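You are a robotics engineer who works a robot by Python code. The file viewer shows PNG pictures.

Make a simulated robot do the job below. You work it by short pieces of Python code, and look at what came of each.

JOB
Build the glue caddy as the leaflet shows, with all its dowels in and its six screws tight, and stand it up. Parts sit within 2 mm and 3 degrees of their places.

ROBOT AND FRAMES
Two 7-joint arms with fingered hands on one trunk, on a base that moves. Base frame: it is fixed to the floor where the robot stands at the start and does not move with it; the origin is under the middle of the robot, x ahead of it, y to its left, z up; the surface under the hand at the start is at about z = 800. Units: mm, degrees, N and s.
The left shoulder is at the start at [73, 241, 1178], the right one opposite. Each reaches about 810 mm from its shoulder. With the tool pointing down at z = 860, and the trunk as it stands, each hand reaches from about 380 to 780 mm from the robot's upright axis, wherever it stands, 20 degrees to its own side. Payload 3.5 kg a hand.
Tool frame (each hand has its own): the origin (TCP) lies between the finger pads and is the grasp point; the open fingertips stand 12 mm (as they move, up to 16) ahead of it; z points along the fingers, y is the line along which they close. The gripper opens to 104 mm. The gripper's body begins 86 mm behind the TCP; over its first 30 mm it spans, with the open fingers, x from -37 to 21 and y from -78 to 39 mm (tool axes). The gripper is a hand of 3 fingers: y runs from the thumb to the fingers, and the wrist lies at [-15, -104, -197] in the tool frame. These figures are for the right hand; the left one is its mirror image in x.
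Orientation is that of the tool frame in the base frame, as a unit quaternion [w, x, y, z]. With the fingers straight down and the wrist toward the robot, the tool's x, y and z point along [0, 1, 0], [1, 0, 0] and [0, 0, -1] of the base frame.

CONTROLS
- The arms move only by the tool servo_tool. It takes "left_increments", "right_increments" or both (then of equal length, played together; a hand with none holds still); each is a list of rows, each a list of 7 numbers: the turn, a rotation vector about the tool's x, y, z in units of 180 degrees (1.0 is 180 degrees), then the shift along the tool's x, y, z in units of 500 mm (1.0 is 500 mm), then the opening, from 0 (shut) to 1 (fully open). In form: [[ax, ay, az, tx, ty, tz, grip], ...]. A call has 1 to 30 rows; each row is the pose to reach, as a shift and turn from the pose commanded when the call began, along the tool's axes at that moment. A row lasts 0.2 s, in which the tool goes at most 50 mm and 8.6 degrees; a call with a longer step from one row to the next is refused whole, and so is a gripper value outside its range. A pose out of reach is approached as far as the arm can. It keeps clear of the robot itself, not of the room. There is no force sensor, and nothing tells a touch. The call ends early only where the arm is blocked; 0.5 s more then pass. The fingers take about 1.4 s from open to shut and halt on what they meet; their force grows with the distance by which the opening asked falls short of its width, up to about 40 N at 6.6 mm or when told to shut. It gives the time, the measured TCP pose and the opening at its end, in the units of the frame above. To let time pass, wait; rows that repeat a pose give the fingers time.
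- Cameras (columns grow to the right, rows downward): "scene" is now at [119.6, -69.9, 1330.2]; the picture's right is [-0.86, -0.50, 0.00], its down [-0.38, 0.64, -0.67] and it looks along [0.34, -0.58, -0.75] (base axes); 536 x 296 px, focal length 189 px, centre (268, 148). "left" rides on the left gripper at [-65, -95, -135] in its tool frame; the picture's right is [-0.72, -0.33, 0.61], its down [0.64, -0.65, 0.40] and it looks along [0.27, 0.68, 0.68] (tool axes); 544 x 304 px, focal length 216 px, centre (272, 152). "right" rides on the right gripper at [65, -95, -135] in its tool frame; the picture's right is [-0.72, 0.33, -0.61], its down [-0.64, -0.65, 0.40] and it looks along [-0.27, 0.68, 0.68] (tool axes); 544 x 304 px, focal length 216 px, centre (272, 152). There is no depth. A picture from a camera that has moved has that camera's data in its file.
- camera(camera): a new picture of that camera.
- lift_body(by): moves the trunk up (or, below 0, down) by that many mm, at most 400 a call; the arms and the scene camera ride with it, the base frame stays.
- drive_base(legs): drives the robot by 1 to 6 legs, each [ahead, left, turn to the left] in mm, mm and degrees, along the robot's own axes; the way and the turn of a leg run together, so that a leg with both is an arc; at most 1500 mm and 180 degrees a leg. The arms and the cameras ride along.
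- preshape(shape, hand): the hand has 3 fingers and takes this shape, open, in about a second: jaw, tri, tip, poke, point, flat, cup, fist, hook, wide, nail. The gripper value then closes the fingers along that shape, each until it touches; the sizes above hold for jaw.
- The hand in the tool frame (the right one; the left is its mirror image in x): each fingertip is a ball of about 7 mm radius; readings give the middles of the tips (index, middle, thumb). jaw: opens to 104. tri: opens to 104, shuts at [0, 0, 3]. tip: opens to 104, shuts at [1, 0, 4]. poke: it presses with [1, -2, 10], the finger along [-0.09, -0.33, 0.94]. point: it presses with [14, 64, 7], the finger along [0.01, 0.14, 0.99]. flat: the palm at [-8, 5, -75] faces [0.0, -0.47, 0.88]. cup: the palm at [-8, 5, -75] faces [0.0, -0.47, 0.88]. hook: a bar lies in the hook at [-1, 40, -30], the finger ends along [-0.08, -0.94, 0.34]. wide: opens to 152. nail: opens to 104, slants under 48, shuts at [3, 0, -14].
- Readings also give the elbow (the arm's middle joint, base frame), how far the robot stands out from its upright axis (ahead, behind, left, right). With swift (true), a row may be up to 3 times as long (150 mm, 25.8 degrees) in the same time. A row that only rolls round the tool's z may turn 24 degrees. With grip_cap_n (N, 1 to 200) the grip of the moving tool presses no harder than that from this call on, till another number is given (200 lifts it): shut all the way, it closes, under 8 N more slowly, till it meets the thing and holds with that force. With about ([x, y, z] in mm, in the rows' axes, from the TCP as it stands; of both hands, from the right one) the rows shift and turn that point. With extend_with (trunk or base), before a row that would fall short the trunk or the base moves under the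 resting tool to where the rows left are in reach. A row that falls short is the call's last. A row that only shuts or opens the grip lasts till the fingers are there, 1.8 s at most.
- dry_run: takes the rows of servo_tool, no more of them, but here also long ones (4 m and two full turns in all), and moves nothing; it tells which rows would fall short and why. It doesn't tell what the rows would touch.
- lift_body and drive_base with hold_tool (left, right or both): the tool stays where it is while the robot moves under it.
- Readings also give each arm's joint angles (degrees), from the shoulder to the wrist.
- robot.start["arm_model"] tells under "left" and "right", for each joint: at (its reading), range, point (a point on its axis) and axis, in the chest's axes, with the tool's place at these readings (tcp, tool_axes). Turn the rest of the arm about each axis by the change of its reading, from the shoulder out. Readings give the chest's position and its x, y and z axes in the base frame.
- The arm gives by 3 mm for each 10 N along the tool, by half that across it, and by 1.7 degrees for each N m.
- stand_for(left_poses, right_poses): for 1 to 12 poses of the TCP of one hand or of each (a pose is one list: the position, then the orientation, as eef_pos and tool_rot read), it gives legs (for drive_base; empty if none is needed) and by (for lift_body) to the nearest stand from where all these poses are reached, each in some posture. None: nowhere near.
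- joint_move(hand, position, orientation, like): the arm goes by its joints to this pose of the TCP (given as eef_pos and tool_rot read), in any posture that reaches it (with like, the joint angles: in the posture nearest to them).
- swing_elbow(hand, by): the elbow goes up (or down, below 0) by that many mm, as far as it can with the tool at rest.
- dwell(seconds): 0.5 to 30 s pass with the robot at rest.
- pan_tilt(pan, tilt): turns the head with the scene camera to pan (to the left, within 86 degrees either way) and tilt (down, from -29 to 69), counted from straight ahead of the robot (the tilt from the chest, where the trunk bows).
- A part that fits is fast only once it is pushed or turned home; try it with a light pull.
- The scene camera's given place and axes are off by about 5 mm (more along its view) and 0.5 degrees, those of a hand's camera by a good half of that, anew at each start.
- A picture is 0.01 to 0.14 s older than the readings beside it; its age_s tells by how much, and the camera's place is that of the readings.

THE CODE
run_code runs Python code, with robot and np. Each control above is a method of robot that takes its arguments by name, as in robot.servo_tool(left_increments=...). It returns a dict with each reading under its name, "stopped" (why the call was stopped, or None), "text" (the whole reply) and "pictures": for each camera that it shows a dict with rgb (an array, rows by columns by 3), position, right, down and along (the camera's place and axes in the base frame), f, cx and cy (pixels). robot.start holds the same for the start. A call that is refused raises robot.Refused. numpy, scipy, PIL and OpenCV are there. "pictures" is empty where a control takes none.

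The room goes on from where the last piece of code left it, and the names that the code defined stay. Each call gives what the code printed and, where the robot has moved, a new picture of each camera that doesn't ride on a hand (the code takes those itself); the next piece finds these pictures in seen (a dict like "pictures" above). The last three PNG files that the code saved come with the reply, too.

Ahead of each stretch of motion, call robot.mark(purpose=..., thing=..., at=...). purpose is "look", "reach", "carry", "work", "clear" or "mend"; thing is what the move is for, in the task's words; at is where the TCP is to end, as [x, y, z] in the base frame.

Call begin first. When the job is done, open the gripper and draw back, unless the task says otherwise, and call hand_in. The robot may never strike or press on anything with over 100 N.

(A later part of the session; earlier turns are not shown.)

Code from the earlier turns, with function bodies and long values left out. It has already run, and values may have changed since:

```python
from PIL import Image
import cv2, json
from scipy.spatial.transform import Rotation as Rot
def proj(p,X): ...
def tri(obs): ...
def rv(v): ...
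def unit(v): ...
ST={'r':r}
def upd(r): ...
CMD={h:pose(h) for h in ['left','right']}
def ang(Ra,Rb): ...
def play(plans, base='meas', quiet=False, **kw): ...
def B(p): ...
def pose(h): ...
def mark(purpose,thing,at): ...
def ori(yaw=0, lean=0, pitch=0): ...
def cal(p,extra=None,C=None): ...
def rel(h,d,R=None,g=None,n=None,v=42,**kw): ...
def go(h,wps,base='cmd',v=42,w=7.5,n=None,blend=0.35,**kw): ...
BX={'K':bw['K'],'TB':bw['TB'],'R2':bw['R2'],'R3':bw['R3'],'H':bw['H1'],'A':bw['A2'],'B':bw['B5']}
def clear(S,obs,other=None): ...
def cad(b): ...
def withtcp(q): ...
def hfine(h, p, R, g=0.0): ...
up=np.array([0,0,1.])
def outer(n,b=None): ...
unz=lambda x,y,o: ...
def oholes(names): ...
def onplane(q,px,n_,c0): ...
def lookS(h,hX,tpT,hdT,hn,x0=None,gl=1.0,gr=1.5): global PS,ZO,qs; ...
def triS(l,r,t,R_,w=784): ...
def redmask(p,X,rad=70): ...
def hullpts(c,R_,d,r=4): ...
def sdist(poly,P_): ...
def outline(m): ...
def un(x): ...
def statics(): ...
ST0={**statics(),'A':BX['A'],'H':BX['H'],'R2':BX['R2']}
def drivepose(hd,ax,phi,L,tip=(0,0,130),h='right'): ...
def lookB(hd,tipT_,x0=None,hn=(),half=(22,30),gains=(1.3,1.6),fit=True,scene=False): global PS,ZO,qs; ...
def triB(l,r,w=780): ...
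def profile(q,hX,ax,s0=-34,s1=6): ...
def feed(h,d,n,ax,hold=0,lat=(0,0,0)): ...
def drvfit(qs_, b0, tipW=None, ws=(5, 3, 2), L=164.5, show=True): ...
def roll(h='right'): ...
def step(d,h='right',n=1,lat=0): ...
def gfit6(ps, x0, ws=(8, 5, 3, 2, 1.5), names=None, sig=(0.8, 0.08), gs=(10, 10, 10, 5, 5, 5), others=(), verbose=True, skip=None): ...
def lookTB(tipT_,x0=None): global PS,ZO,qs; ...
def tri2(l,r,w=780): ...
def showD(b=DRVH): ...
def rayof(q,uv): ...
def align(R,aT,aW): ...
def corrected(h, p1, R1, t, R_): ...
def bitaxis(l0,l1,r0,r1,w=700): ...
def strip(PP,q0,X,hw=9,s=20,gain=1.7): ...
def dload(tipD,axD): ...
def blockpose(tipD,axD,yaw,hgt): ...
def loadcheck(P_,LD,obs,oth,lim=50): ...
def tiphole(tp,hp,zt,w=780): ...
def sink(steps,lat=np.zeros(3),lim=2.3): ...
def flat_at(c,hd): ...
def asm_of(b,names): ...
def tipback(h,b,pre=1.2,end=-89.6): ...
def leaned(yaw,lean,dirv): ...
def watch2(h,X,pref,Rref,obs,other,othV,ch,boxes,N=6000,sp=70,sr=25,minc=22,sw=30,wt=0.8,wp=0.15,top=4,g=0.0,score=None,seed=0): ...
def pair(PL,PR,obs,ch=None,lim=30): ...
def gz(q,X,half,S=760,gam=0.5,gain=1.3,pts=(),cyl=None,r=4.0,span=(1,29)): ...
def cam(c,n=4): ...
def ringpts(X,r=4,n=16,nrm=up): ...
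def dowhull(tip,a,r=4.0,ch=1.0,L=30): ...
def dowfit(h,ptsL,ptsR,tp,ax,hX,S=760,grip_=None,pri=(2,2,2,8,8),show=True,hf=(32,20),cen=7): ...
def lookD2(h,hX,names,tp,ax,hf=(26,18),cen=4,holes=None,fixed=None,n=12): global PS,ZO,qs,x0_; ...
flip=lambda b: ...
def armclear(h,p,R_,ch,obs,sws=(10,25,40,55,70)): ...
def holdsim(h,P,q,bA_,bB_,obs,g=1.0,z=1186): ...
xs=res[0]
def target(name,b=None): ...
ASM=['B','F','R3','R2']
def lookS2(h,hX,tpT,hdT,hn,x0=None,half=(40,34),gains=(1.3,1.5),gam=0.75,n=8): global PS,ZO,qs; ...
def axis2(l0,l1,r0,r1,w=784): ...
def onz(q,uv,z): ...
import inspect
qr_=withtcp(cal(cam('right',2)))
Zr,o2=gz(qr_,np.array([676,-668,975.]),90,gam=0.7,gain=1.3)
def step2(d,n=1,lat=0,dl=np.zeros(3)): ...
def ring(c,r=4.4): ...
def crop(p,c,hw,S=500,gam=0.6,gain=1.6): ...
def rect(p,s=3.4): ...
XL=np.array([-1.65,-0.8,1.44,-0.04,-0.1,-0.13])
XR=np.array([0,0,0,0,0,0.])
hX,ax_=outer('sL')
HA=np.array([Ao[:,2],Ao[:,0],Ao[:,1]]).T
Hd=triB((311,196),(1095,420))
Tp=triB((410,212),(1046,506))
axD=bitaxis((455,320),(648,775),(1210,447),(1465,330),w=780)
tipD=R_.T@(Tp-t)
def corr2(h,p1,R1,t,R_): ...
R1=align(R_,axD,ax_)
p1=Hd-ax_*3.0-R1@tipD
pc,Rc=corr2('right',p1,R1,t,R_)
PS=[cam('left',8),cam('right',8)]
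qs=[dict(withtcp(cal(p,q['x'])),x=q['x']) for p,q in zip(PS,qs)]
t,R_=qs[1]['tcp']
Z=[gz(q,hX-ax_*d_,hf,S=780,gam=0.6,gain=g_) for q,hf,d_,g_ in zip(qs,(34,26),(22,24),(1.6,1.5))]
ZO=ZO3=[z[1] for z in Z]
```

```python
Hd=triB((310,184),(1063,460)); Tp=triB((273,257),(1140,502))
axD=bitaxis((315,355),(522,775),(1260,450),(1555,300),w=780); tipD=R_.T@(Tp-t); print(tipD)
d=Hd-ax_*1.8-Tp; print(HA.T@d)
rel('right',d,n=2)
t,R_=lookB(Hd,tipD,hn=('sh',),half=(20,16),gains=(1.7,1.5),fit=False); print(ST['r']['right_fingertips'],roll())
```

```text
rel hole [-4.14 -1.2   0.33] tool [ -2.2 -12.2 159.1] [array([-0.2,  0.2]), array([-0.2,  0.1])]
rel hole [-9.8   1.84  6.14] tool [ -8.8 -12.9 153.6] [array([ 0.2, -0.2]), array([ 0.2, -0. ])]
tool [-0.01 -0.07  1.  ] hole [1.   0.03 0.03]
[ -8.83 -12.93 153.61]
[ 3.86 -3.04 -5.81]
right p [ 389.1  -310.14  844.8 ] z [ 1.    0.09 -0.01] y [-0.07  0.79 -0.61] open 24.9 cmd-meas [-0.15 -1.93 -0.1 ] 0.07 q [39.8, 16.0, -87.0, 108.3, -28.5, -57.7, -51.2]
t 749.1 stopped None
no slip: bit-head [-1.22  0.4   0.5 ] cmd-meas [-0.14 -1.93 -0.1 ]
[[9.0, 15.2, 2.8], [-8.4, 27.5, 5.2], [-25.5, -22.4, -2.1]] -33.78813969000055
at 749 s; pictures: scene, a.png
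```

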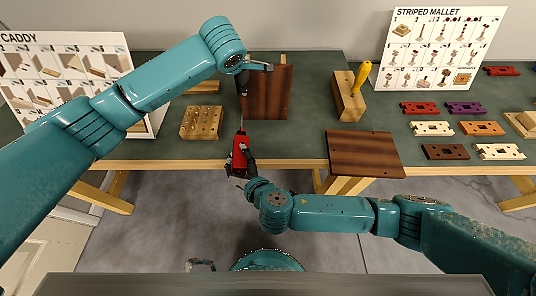

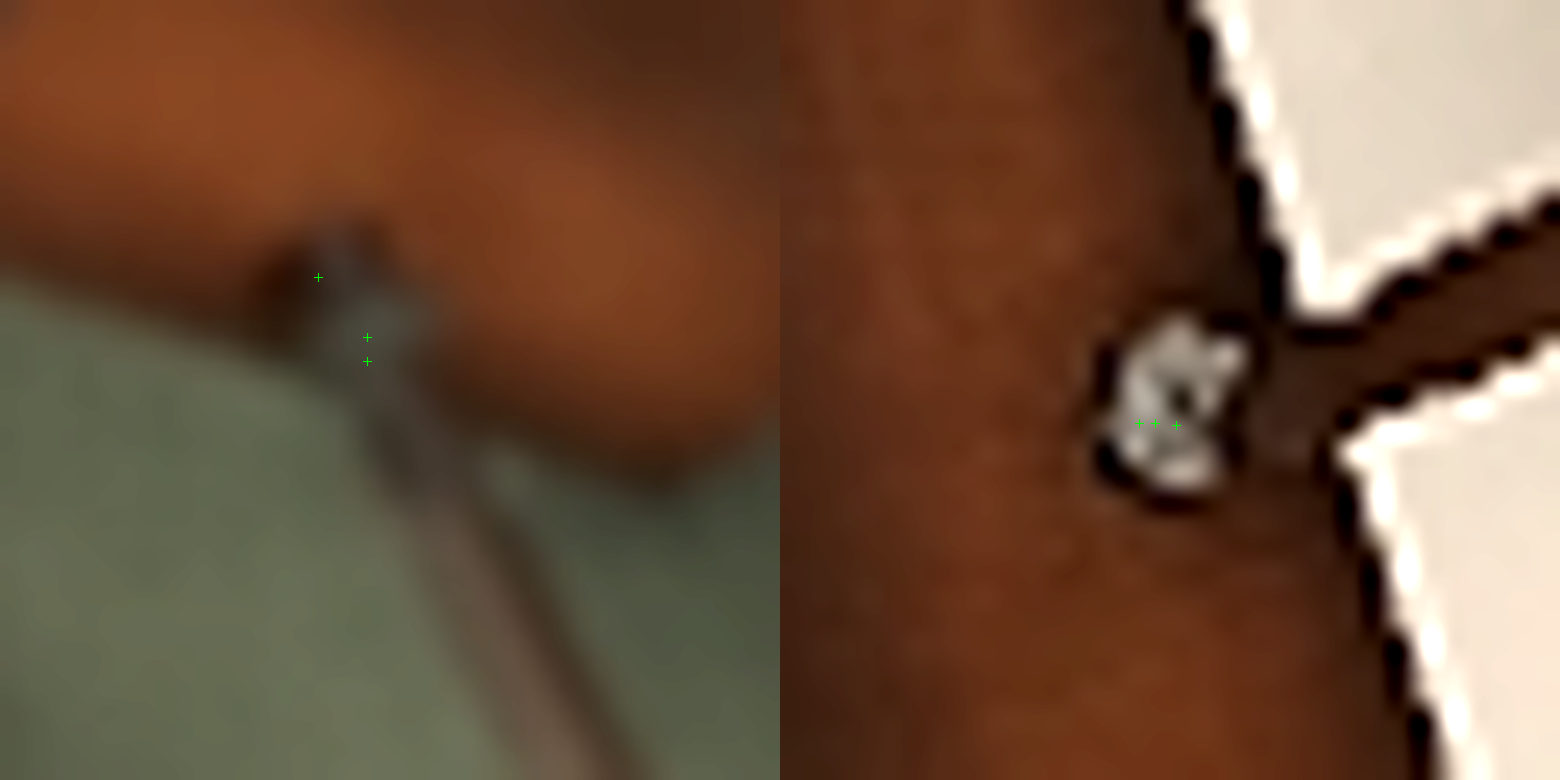

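```python
def miss(hl,hr,l0,l1,r0,r1,w=780):
    X=triB(hl,hr,w); n1=unit(np.cross(rayof(qs[0],unz(*l0,ZO[0])),rayof(qs[0],unz(*l1,ZO[0])))); n2=unit(np.cross(rayof(qs[1],unz(r0[0]-w,r0[1],ZO[1])),rayof(qs[1],unz(r1[0]-w,r1[1],ZO[1]))))
    P=np.linalg.solve(np.array([n1,n2,ax_]),[n1@qs[0]['position'],n2@qs[1]['position'],ax_@X]); print('bit line - head',(HA.T@(P-X)).round(2)); return X,P
Hd,Pb=miss((370,327),(1178,405),(425,490),(560,760),(1360,368),(1555,268))
```

```text
rel hole [-3.86 -0.56 -0.2 ] tool [ -8.1 -12.3 155.1] [array([-0.5,  0.7]), array([-0.7,  0.2])]
bit line - head [-0.   -0.56  2.79]
at 749 s; pictures: none, as the robot has not moved
```

```python
p,R=CMD['right']; tipW=p+R@tipD
Rn=rv(HA[:,1]*2.4)@R; pn=tipW+HA@np.array([0,0.5,-3.2])-Rn@tipD; print(pn-p)
play({'right':[(pn-ax_*0.5,Rn,0.0),(pn+ax_*2,Rn,0.0),(pn+ax_*4.5,Rn,0.0)]},'cmd')
t,R_=lookB(Hd,tipD,hn=('sh',),half=(20,16),gains=(1.9,1.5),fit=False); print(ST['r']['right_fingertips'],roll())
```

```text
[-0.39  0.5   3.24]
right p [ 392.23 -311.27  848.2 ] z [ 0.99  0.08 -0.05] y [-0.1   0.79 -0.61] open 25.1 cmd-meas [ 0.83 -0.31 -0.2 ] 0.1 q [41.2, 15.9, -86.2, 109.5, -23.6, -58.8, -52.7]
t 750.0 stopped None
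no slip: bit-head [ 1.81 -0.02 -2.29] cmd-meas [ 0.82 -0.31 -0.21]
[[8.9, 13.5, 2.0], [-7.6, 26.6, 5.8], [-25.9, -22.7, -3.2]] -35.58369464496691
at 750 s; pictures: scene, a.png
```

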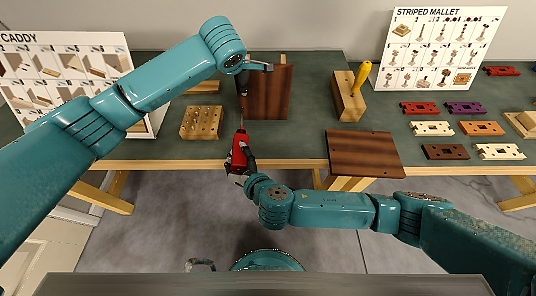

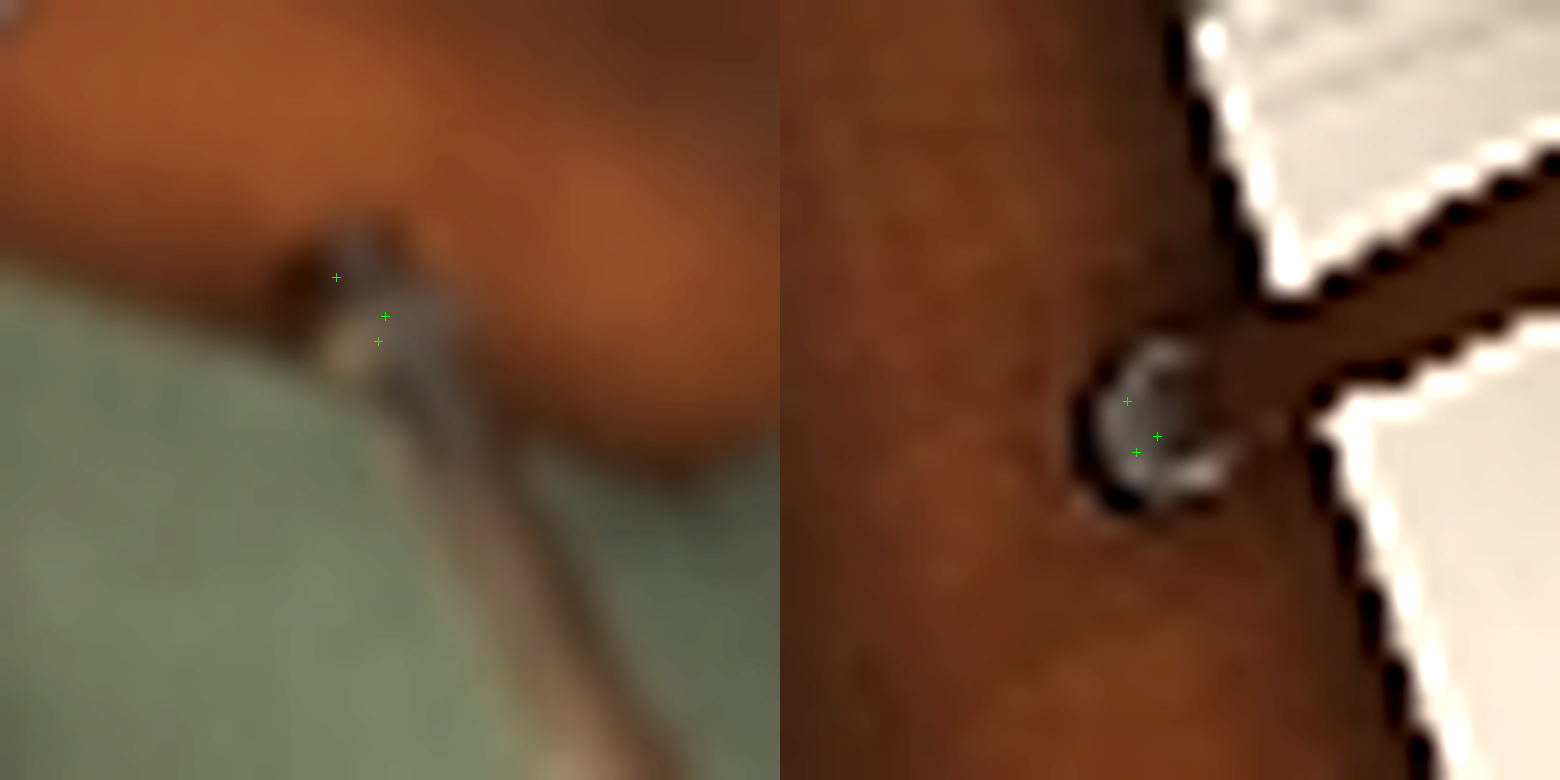

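```python
m0=pose('right')[0].copy()
def twist(): return np.degrees(Rot.from_matrix(CMD['right'][1].T@pose('right')[1]).as_rotvec()).round(2)
a,d=step2(15.0,n=4,lat=HA@np.array([0,-3.2,3.6]),dl=[-2,0,0]); print(twist())
t,R_=lookB(Hd,tipD,hn=('sh',),half=(20,16),gains=(1.9,1.5),fit=False); print(ST['r']['right_fingertips'],roll())
```

```text
t 751.1 adv [2.9 0.1 2.2] defl [12.9 -3.6  1.2] roll -40 left defl [ -5.8   0.3 -22.4] at [ 555.7 -314.   928.6]
[-1.02  0.06 -0.52]
no slip: bit-head [ 3.35  1.09 -1.68] cmd-meas [12.92 -3.58  1.22]
[[8.9, 12.3, 2.3], [-6.5, 27.6, 3.7], [-27.4, -21.4, -4.8]] -39.629003484260075
at 751 s; pictures: scene, a.png
```

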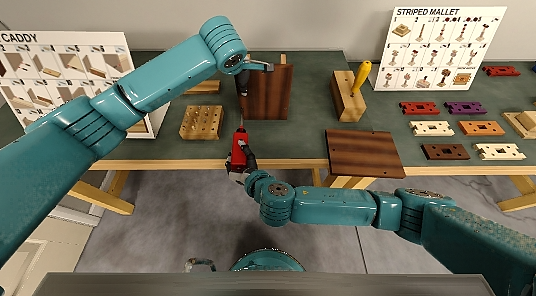

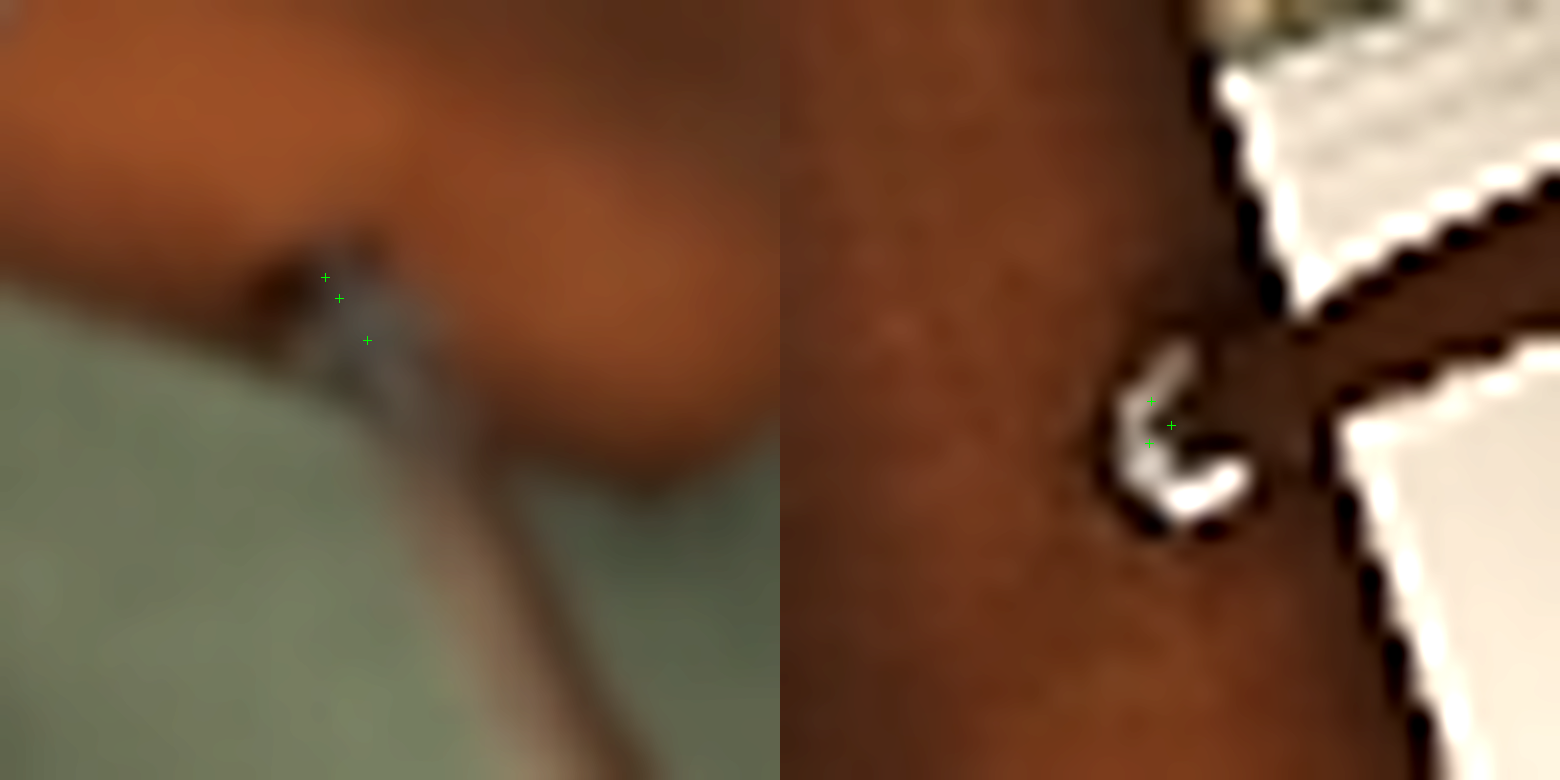

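```python
SER=[cam('right',16)]; SERL=[cam('left',16)]
for k in range(2):
    upd(robot.dwell(seconds=0.5+0.07*k)); SER.append(cam('right',16)); SERL.append(cam('left',16)); print(ST['r']['t'],twist(),HA.T@(CMD['right'][0]-pose('right')[0]))
c1=proj(cal(SER[0]),Hd).astype(int)+[4,-2]; c0=proj(qs[0],Hd).astype(int)+[2,4]
def crop2(p,c,hw,S=500,gam=0.6,gain=1.6):
    im=p['rgbf'][c[1]-hw:c[1]+hw,c[0]-hw:c[0]+hw]; return np.clip(cv2.resize(np.clip(gain*(im/255)**gam,0,1).astype(np.float32),(S,S),interpolation=cv2.INTER_NEAREST)*255,0,255).astype(np.uint8)
Image.fromarray(np.vstack([np.hstack([crop2(p,c1,12) for p in SER]),np.hstack([crop2(p,c0,12,gain=2) for p in SERL])])).save('a.png')
```

```text
751.7 [-1.09  0.03 -0.6 ] [12.79 -3.52  1.22]
752.3 [-1.09  0.03 -0.6 ] [12.66 -3.47  1.22]
at 752 s; pictures: scene, a.png
```

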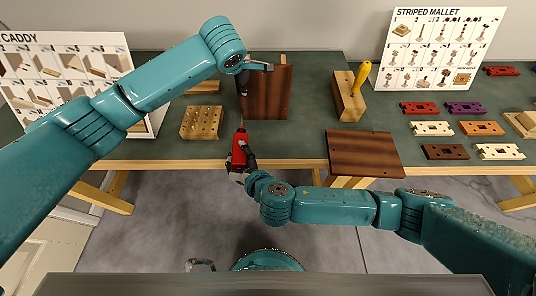

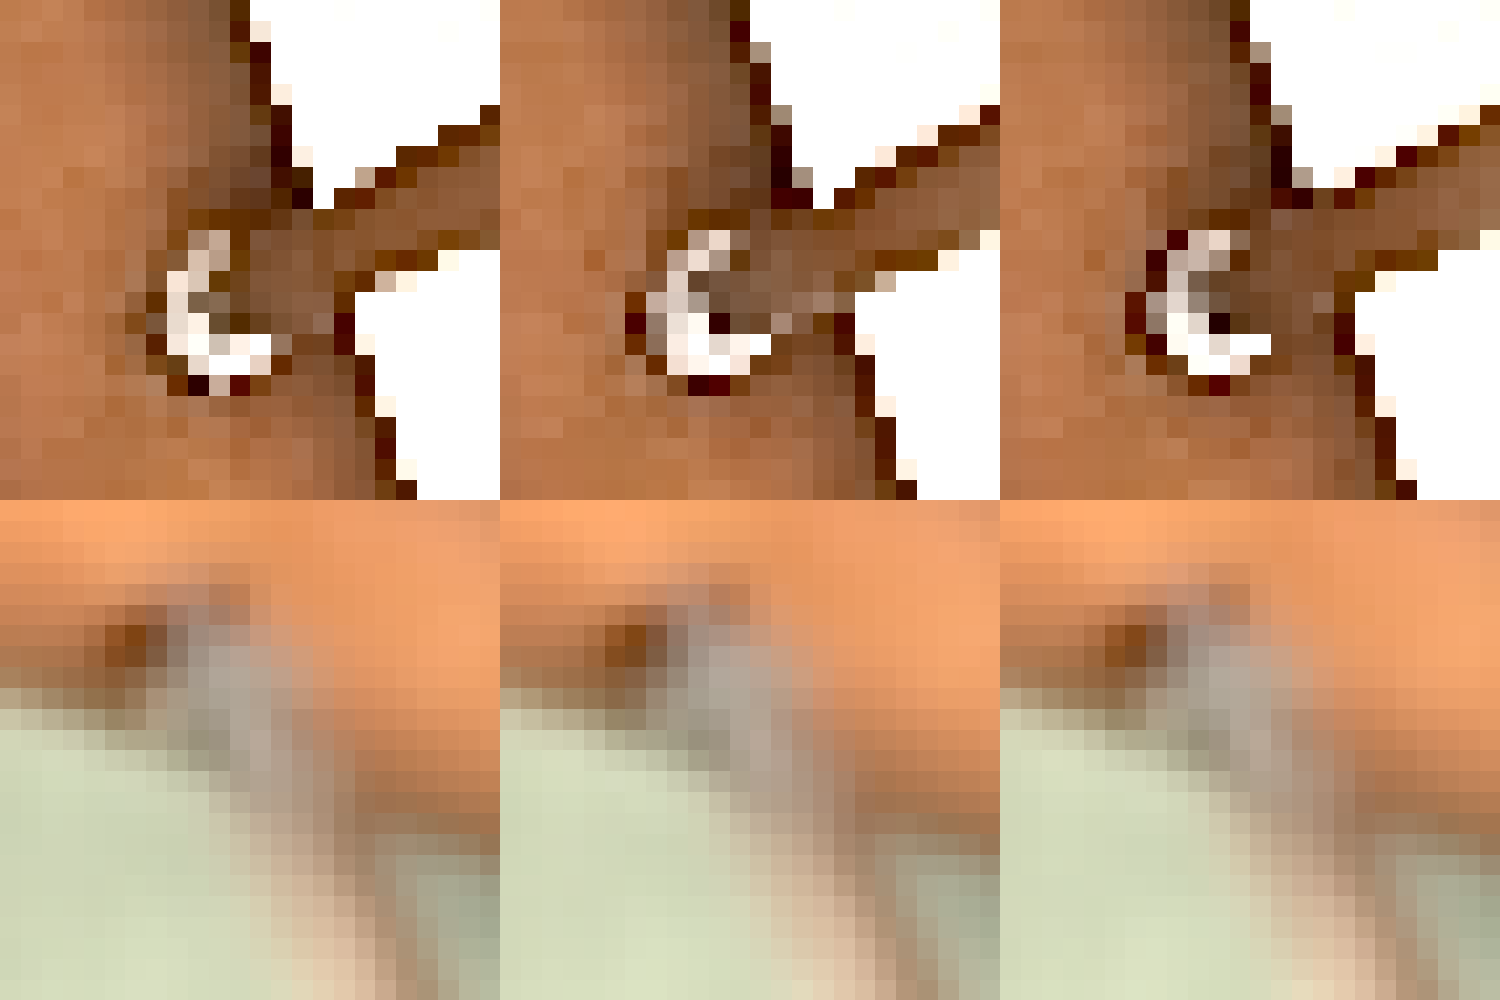

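```python
a,d=step2(-5.5,n=2,lat=HA@np.array([0,1.3,-1.0])); print(twist())
SER=[];SERL=[]
for k in range(3):
    SER.append(cam('right',1)); SERL.append(cam('left',4))
    if k<2: upd(robot.dwell(seconds=0.5+0.07*k)); print(ST['r']['t'],twist(),HA.T@(CMD['right'][0]-pose('right')[0]),roll())
Image.fromarray(np.vstack([np.hstack([crop2(p,c1,12) for p in SER]),np.hstack([crop2(p,c0,12,gain=2) for p in SERL])])).save('a.png')
```

```text
t 753.1 adv [ 1.2 -0.1  0.7] defl [ 9.1 -2.2  1.7] roll -38 left defl [ -5.9   0.4 -22.4] at [ 555.7 -314.1  928.6]
[-0.67  0.01 -0.48]
753.6 [-0.66 -0.05 -0.29] [ 9.13 -1.93  1.7 ] -37.99544063954403
754.3 [-0.66 -0.05 -0.29] [ 9.13 -1.93  1.7 ] -37.99544063954403
at 754 s; pictures: scene, a.png
```

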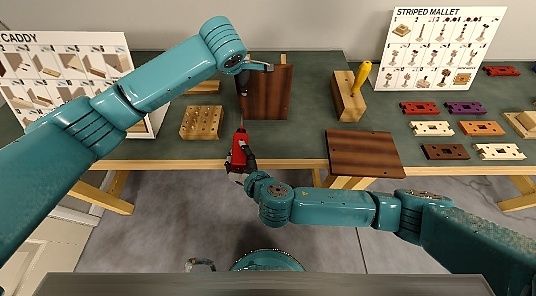

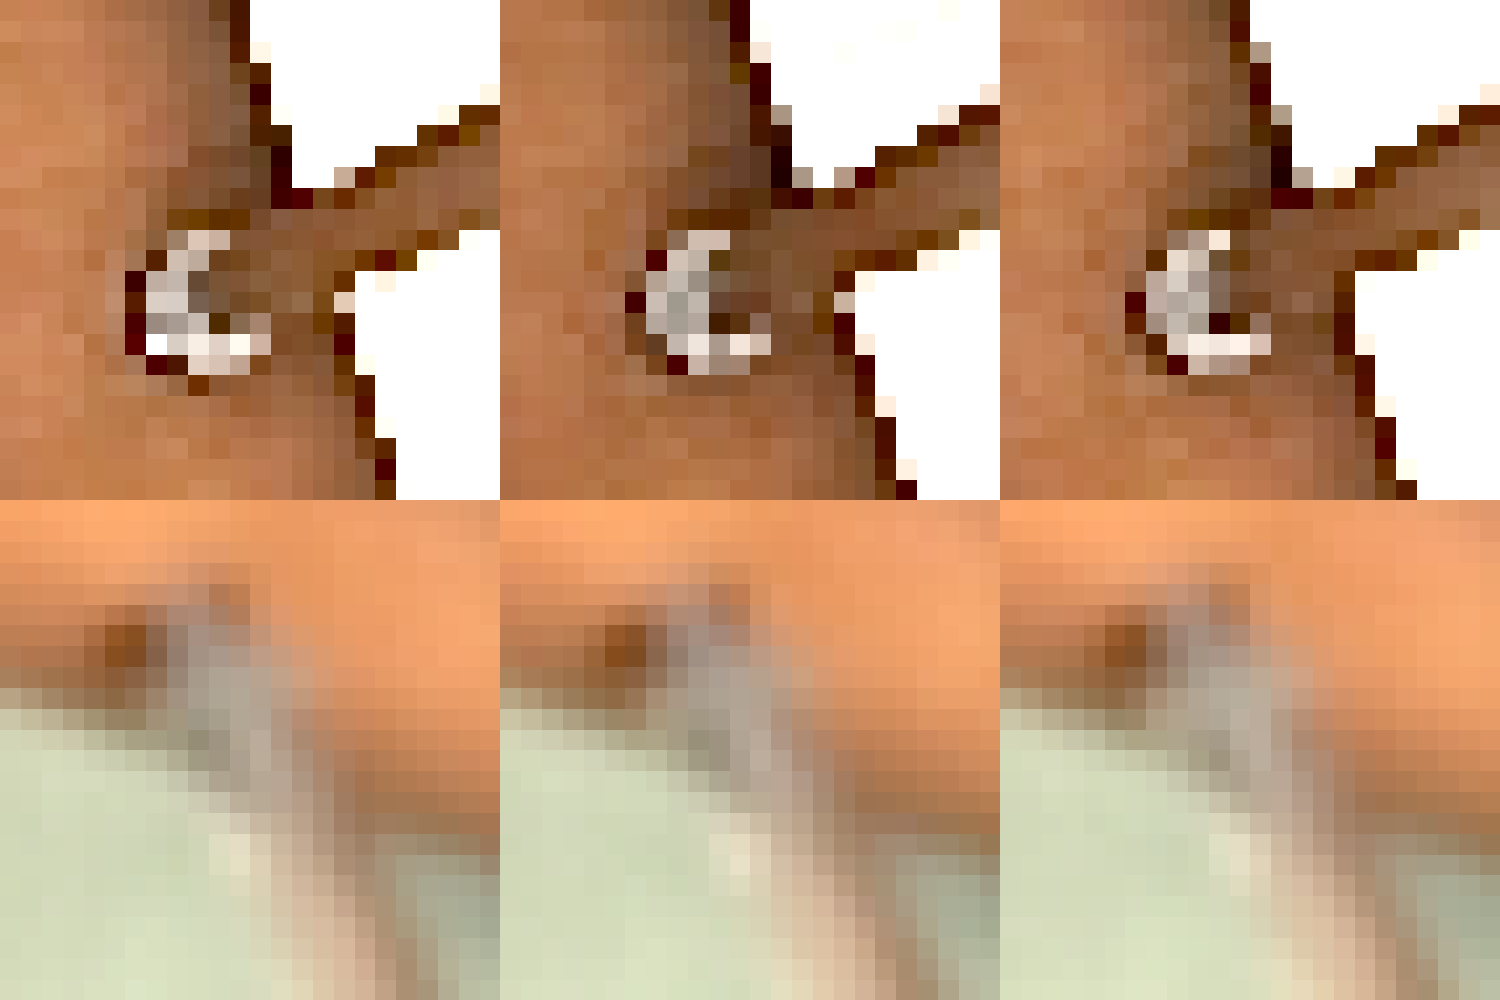

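```python
a,d=step2(-11.0,n=2,lat=HA@np.array([0,2.0,-1.7])); print(twist())
SER=[cam('right',1)];SERL=[cam('left',4)]
a,d=step2(6.0,n=1,lat=HA@np.array([0,-0.9,0.6])); print(twist())
for k in range(2):
    SER.append(cam('right',1)); SERL.append(cam('left',1))
    if k<1: upd(robot.dwell(seconds=0.5+0.07*k)); print(ST['r']['t'],twist(),HA.T@(CMD['right'][0]-pose('right')[0]),roll())
Image.fromarray(np.vstack([np.hstack([crop2(p,c1,12) for p in SER]),np.hstack([crop2(p,c0,12,gain=2) for p in SERL])])).save('a.png')
Image.fromarray(cv2.resize(SER[-1]['rgb'],None,fx=2.5,fy=2.5,interpolation=cv2.INTER_CUBIC)).save('b.png')
```

```text
t 755.3 adv [ 1.   1.4 -0.1] defl [-1.6 -1.6  0.8] roll -32 left defl [ -5.9   2.  -21.3] at [ 555.8 -315.7  927.5]
[-0.02  0.03 -0.07]
t 755.7 adv [0.7 0.6 1.3] defl [ 4.6 -1.7 -0. ] roll -33 left defl [ -5.9   2.  -21.3] at [ 555.8 -315.7  927.5]
[-0.25  0.02 -0.2 ]
756.2 [-0.24 -0.   -0.35] [ 4.36 -1.7   0.1 ] -34.91356856879051
at 756 s; pictures: scene, a.png, b.png
```

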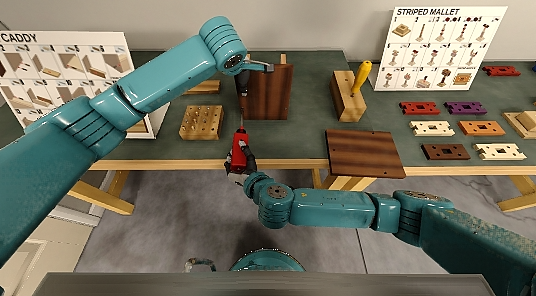

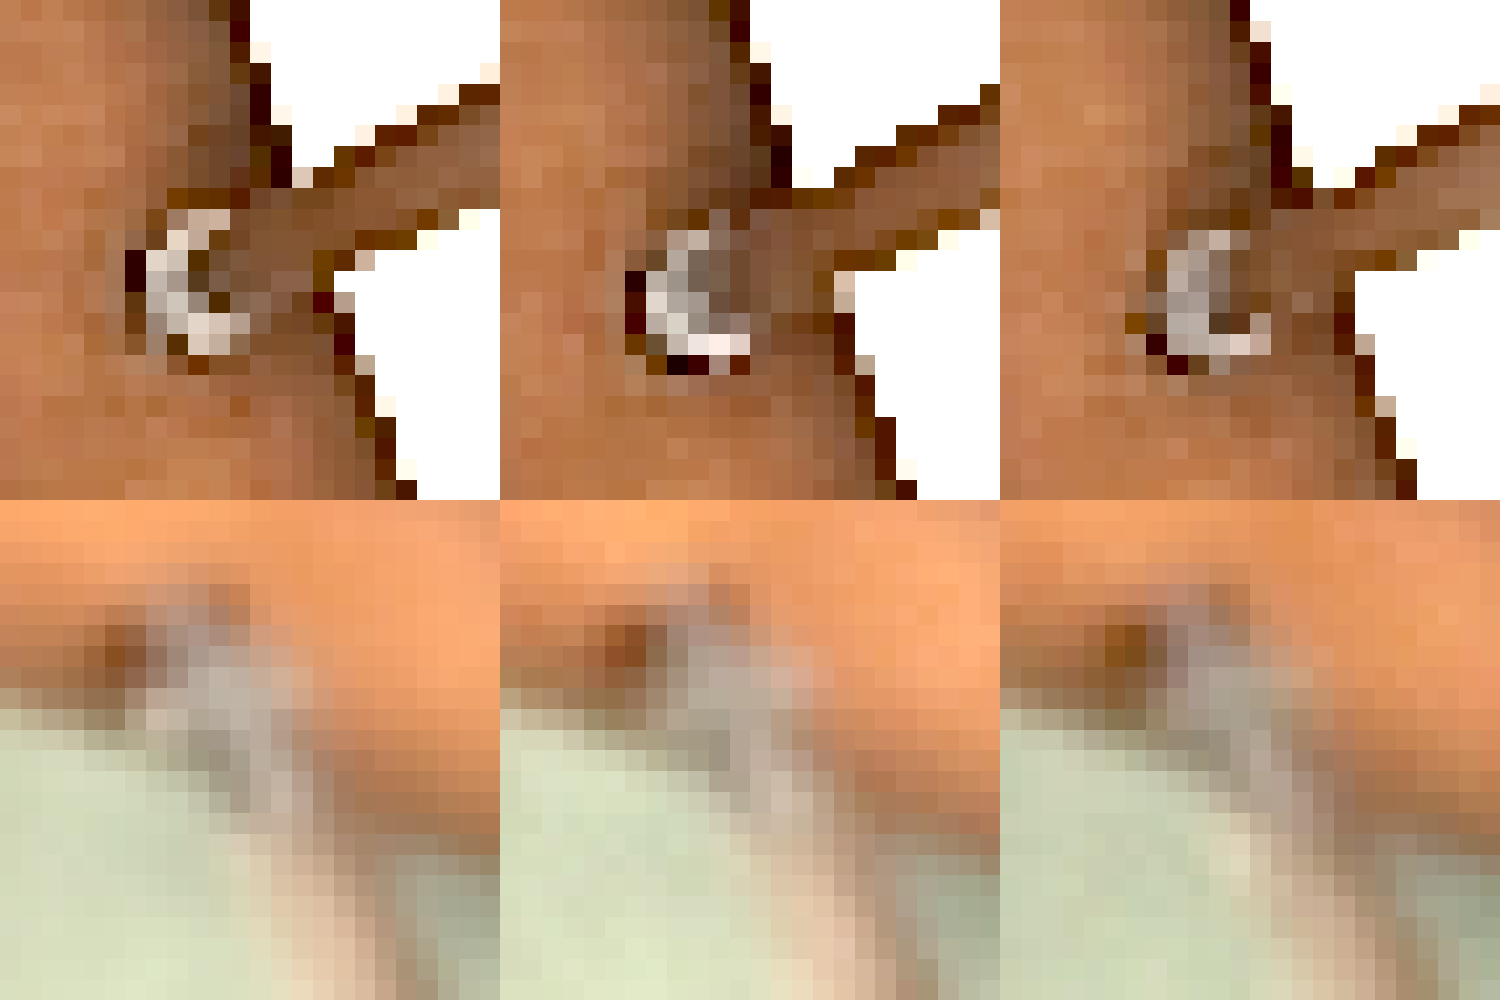

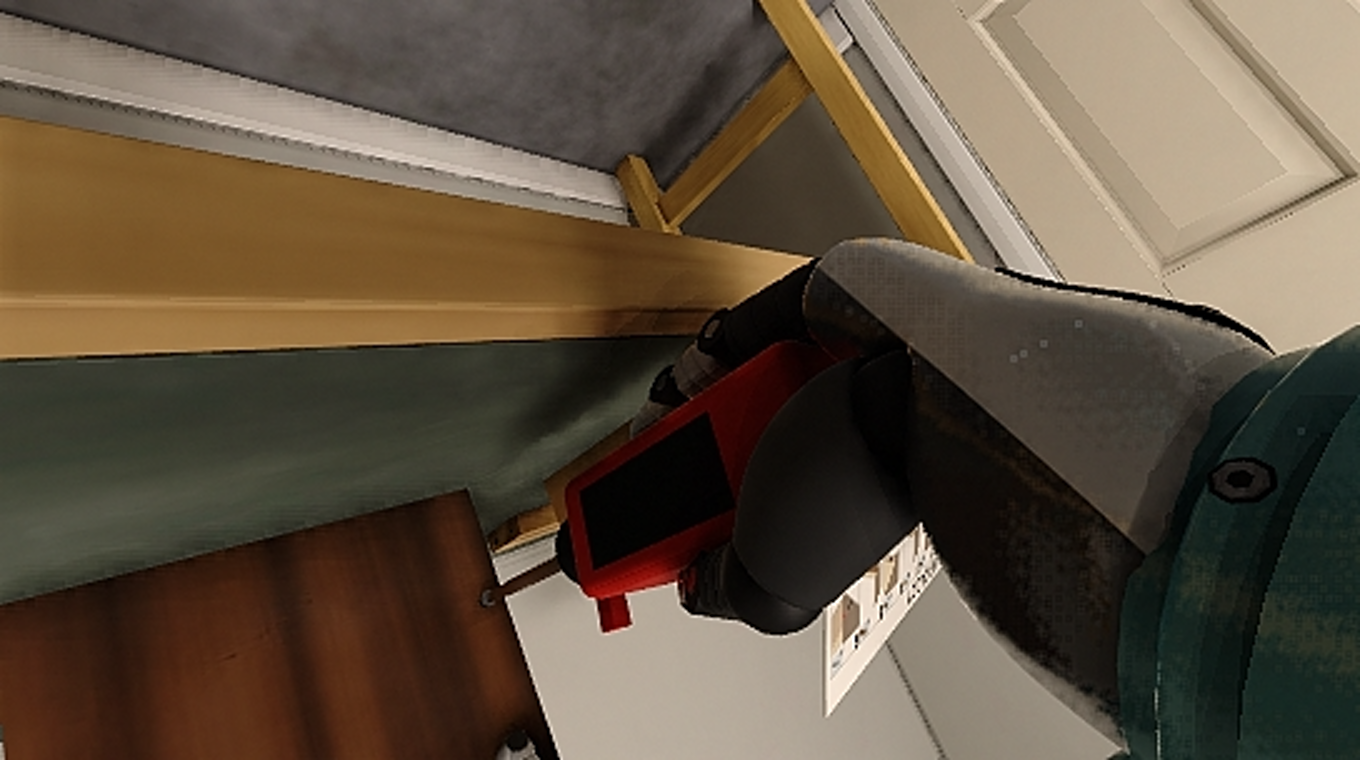

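```python
def camfrom(tcp,R,ref):
    t0,R0=ref['tcp']; M=R@R0.T; q=dict(ref); q.update(position=tcp+M@(ref['position']-t0),right=M@ref['right'],down=M@ref['down'],along=M@ref['along'],tcp=(tcp,R)); return q
qa=camfrom(np.array([682.46,-719.32,948.32]),ori(-1.8),qr_)
X,e=tri([(qa,415/2.5-.3,517/2.5-.3),(qr_,*unz(890-760,573,o2))]); print('tab end in block',X,e,'radial',X-np.array([675.8,-667,X[2]]))
print('above tip',X[2]-806)
p_=SER[-1]; q=withtcp(cal(p_,qs[1]['x'])); t,R_=q['tcp']
for zt in (X[2]-806-4,X[2]-806,X[2]-806+4):
    c=Hd+ax_*(2.5-zt); d=rayof(q,(617/2.5-.3,628/2.5-.3)); Y=q['position']+d*((c-q['position'])@ax_)/(d@ax_); print(zt,HA.T@(Y-c))
Z=[gz(q,Hd-ax_*110,45,gam=0.55,gain=1.5)[0],gz(cal(cam('scene',8),xs),Hd-ax_*110,22,gam=0.7,gain=1.3)[0]]
Image.fromarray(np.hstack(Z)).save('a.png')
```

```text
tab end in block [ 678.29 -730.4   908.81] [array([ 73.2, -59.8]), array([63.9,  5.9])] radial [  2.49 -63.4    0.  ]
above tip 102.81439617961723
98.81439617961723 [ 0.   -5.85 31.94]
102.81439617961723 [ 0.   -8.75 31.46]
106.81439617961723 [  0.   -11.66  30.99]
at 756 s; pictures: a.png
```

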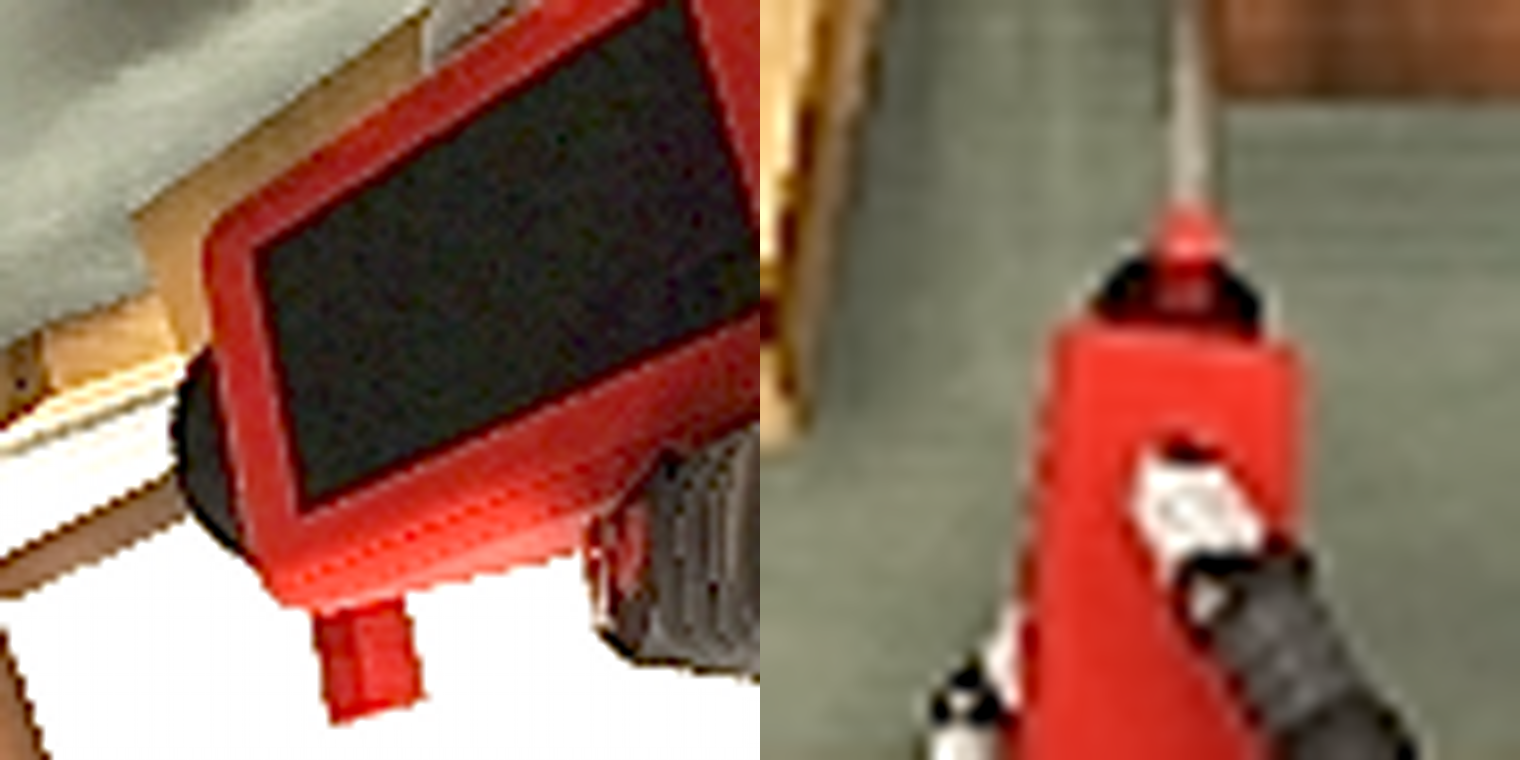

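```python
print(qr_['t'],o2,qr_['tcp'][0],qr_['position'],qa['position'])
for qq,uv,vv in ((qr_,unz(890-760,573,o2),-667),(qa,(415/2.5-.3,517/2.5-.3),-666.5)):
    d=rayof(qq,uv); Y=qq['position']+d*(vv-qq['position'][1])/d[1]; print(uv,Y.round(1),'radial',675.8-Y[0],'above tip',Y[2]-806)
Image.fromarray(np.hstack([gz(qr_,np.array([665,-667,915.]),45,gam=0.55,gain=1.5,pts=[np.array([675.8-r,-667,905.]) for r in (20,25,30,35,40)])[0],gz(q,Hd-ax_*110,45,gam=0.55,gain=1.5,pts=[Hd+ax_*(2.5-99)+up*r for r in (20,25,30,35,40)])[0]])).save('a.png')
```

```text
714.9 (186, 100, 4.222222222222222) [ 677.76 -665.85  960.77] [ 582.47 -603.37 1096.05] [ 549.1  -835.16  957.16]
(216.4078947368421, 235.32894736842104) [ 649.2 -667.   903.5] radial 26.648427010125715 above tip 97.50006313003541
(165.7, 206.5) [1076.9 -666.5  880. ] radial -401.0503653937817 above tip 73.97140104211826
at 756 s; pictures: a.png
```

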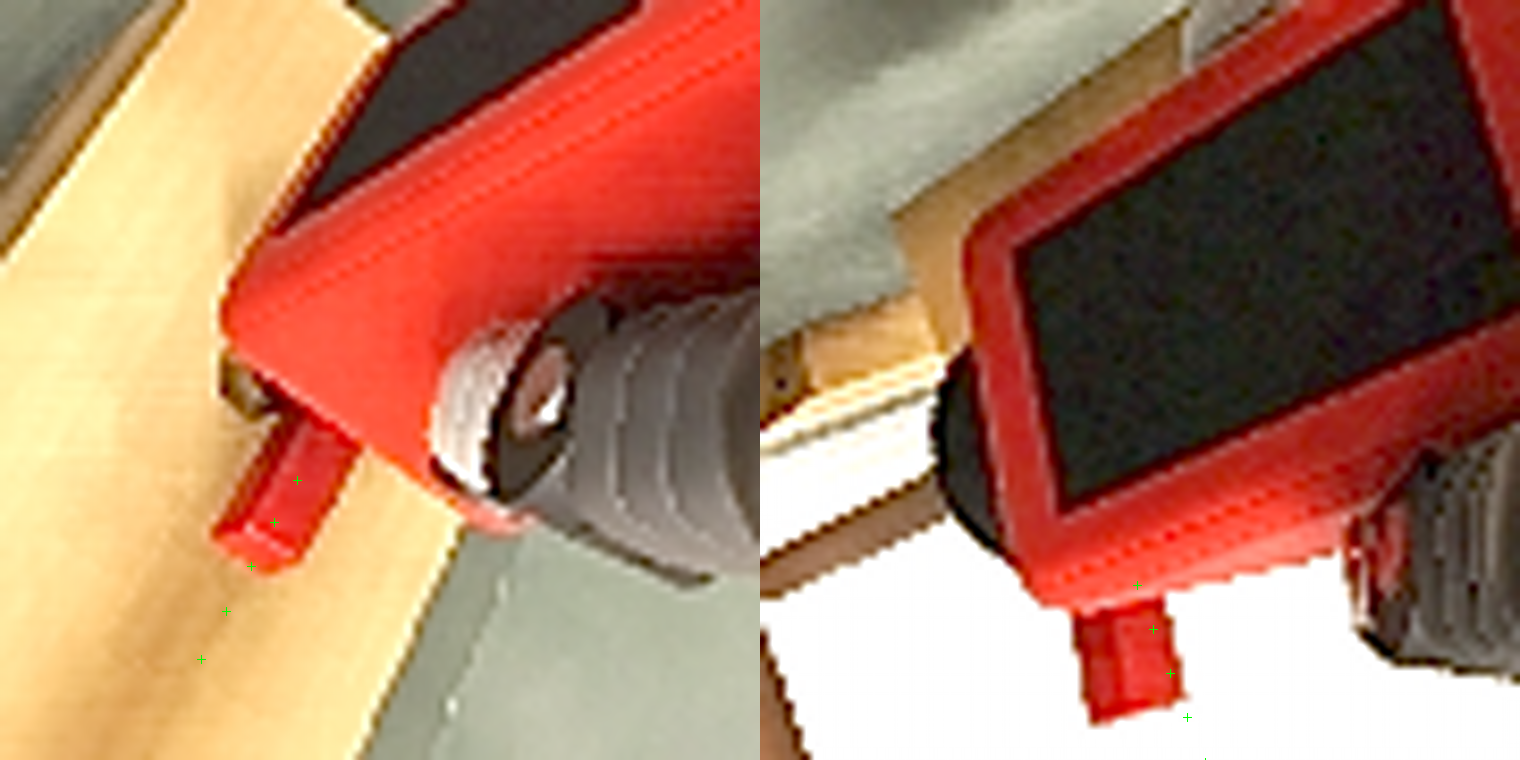

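```python
import dis
names=set()
for k,v in list(globals().items()):
    if callable(v) and hasattr(v,'__code__') and v.__code__.co_filename.startswith('code'):
        def walk(co):
            for ins in dis.get_instructions(co):
                if ins.opname=='LOAD_GLOBAL': names.add(ins.argval)
            for c_ in co.co_consts:
                if hasattr(c_,'co_code'): walk(c_)
        walk(v.__code__)
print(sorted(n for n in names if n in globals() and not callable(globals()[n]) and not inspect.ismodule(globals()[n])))
```

```text
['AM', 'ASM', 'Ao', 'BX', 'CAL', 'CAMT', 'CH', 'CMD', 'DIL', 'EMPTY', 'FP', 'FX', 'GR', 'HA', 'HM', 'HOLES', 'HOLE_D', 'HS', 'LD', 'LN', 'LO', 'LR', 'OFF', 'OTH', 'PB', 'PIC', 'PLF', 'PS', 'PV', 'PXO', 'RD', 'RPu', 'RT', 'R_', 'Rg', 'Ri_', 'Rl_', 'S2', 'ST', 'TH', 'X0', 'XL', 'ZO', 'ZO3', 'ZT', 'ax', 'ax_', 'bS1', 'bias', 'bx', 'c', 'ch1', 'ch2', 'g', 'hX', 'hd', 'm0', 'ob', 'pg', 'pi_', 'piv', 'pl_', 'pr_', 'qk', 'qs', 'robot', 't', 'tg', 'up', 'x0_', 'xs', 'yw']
at 756 s; pictures: none, as the robot has not moved
```

```python
RD=np.array([[0,1,0],[1,0,0],[0,0,-1.]]); print(ori(0))
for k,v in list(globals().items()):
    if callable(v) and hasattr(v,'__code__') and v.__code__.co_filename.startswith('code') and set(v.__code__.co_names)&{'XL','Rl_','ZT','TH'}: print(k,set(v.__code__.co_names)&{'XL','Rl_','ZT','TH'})
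p,R=CMD['right']; a0=p-ax_*10+HA@np.array([0,1,0]); a1=a0+HA@np.array([0,-12,4]); a2=a1+ax_*14
mark('mend','screwdriver',a2)
play({'right':[(a0,R,0.0),(a1,R,0.0),(a1+ax_*8,R,0.0),(a2,R,0.0)]},'cmd'); print(twist(),HA.T@(CMD['right'][0]-pose('right')[0]),roll())
SER=[];SERL=[]
for k in range(4):
    SER.append(cam('right',1)); SERL.append(cam('left',1))
c0b=c0+[10,-4]
Image.fromarray(np.vstack([np.hstack([crop(p,c1+[-3,5],14,S=390) for p in SER]),np.hstack([crop(p,c0b,16,S=390,gain=1.8) for p in SERL])])).save('a.png')
```

```text
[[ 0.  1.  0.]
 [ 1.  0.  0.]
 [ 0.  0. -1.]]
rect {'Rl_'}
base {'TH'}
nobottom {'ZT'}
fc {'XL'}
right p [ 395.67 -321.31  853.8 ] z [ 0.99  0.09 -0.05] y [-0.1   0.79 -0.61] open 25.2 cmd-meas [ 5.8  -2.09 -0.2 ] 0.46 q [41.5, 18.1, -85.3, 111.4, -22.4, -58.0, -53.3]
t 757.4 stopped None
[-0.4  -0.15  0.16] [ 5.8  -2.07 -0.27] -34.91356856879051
at 758 s; pictures: scene, a.png
```

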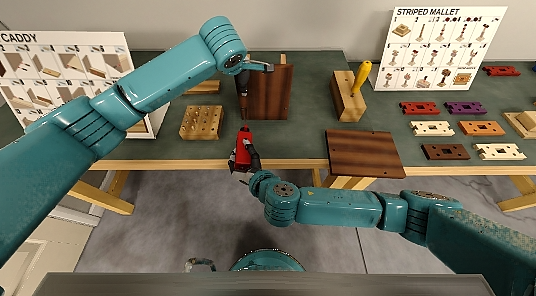

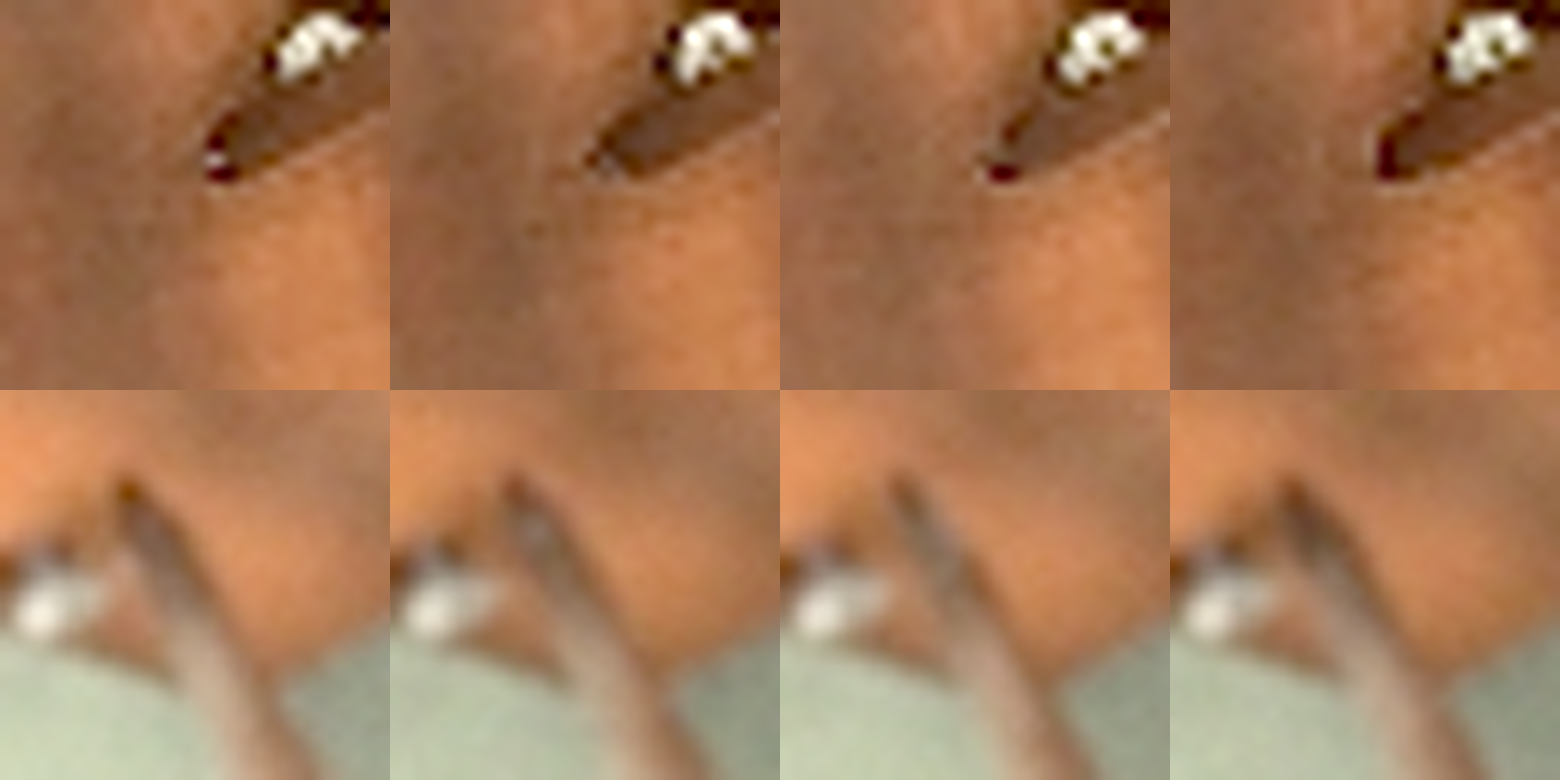

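```python
p,R=CMD['right']
play({'right':[(p-ax_*14,R,0.0),(p-ax_*26+HA@np.array([0,0,3]),R,0.0)]},'cmd'); print(roll())
PS=[cam('left',16),cam('right',16)]
xx=gfit6(PS,[XL,XR],ws=(4,3,2,1.5)); print(xx)
FX={k:BX[k] for k in ASM}; hX,ax_=outer('sL'); Oo,Ao=cad(BX['B']); HA=np.array([Ao[:,2],Ao[:,0],Ao[:,1]]).T; print(hX,ax_)
qs=[dict(withtcp(cal(p,x)),x=x) for p,x in zip(PS,xx)]; t,R_=qs[1]['tcp']
Z=[gz(q,hX-ax_*2,hf,S=780,gam=0.7,gain=g_,pts=ring(hX)) for q,hf,g_ in zip(qs,(12,10),(1.6,1.3))]; ZO=ZO3=[z[1] for z in Z]
Image.fromarray(np.hstack([z[0] for z in Z])).save('a.png')
Image.fromarray(gz(cal(cam('scene',8),xs),hX+ax_*120+[0,-60,40],50,S=900,gam=0.7,gain=1.2)[0]).save('b.png')
```

```text
right p [ 377.   -323.86  857.9 ] z [ 0.99  0.09 -0.05] y [-0.1   0.78 -0.61] open 24.6 cmd-meas [-1.56  0.52 -1.6 ] 0.1 q [39.7, 18.5, -86.2, 115.0, -24.2, -61.3, -54.0]
t 760.9 stopped None
-38.17450392736245
assembly moved [-2.59 -0.04  0.72 -0.15 -0.42 -0.06]
[array([-1.35, -0.26,  0.75, -0.06, -0.07, -0.12]), array([-0.56,  0.37,  0.64, -0.  ,  0.  ,  0.  ])]
[ 547.01 -301.11  858.28] [ 1.   -0.    0.02]
at 761 s; pictures: scene, a.png, b.png
```

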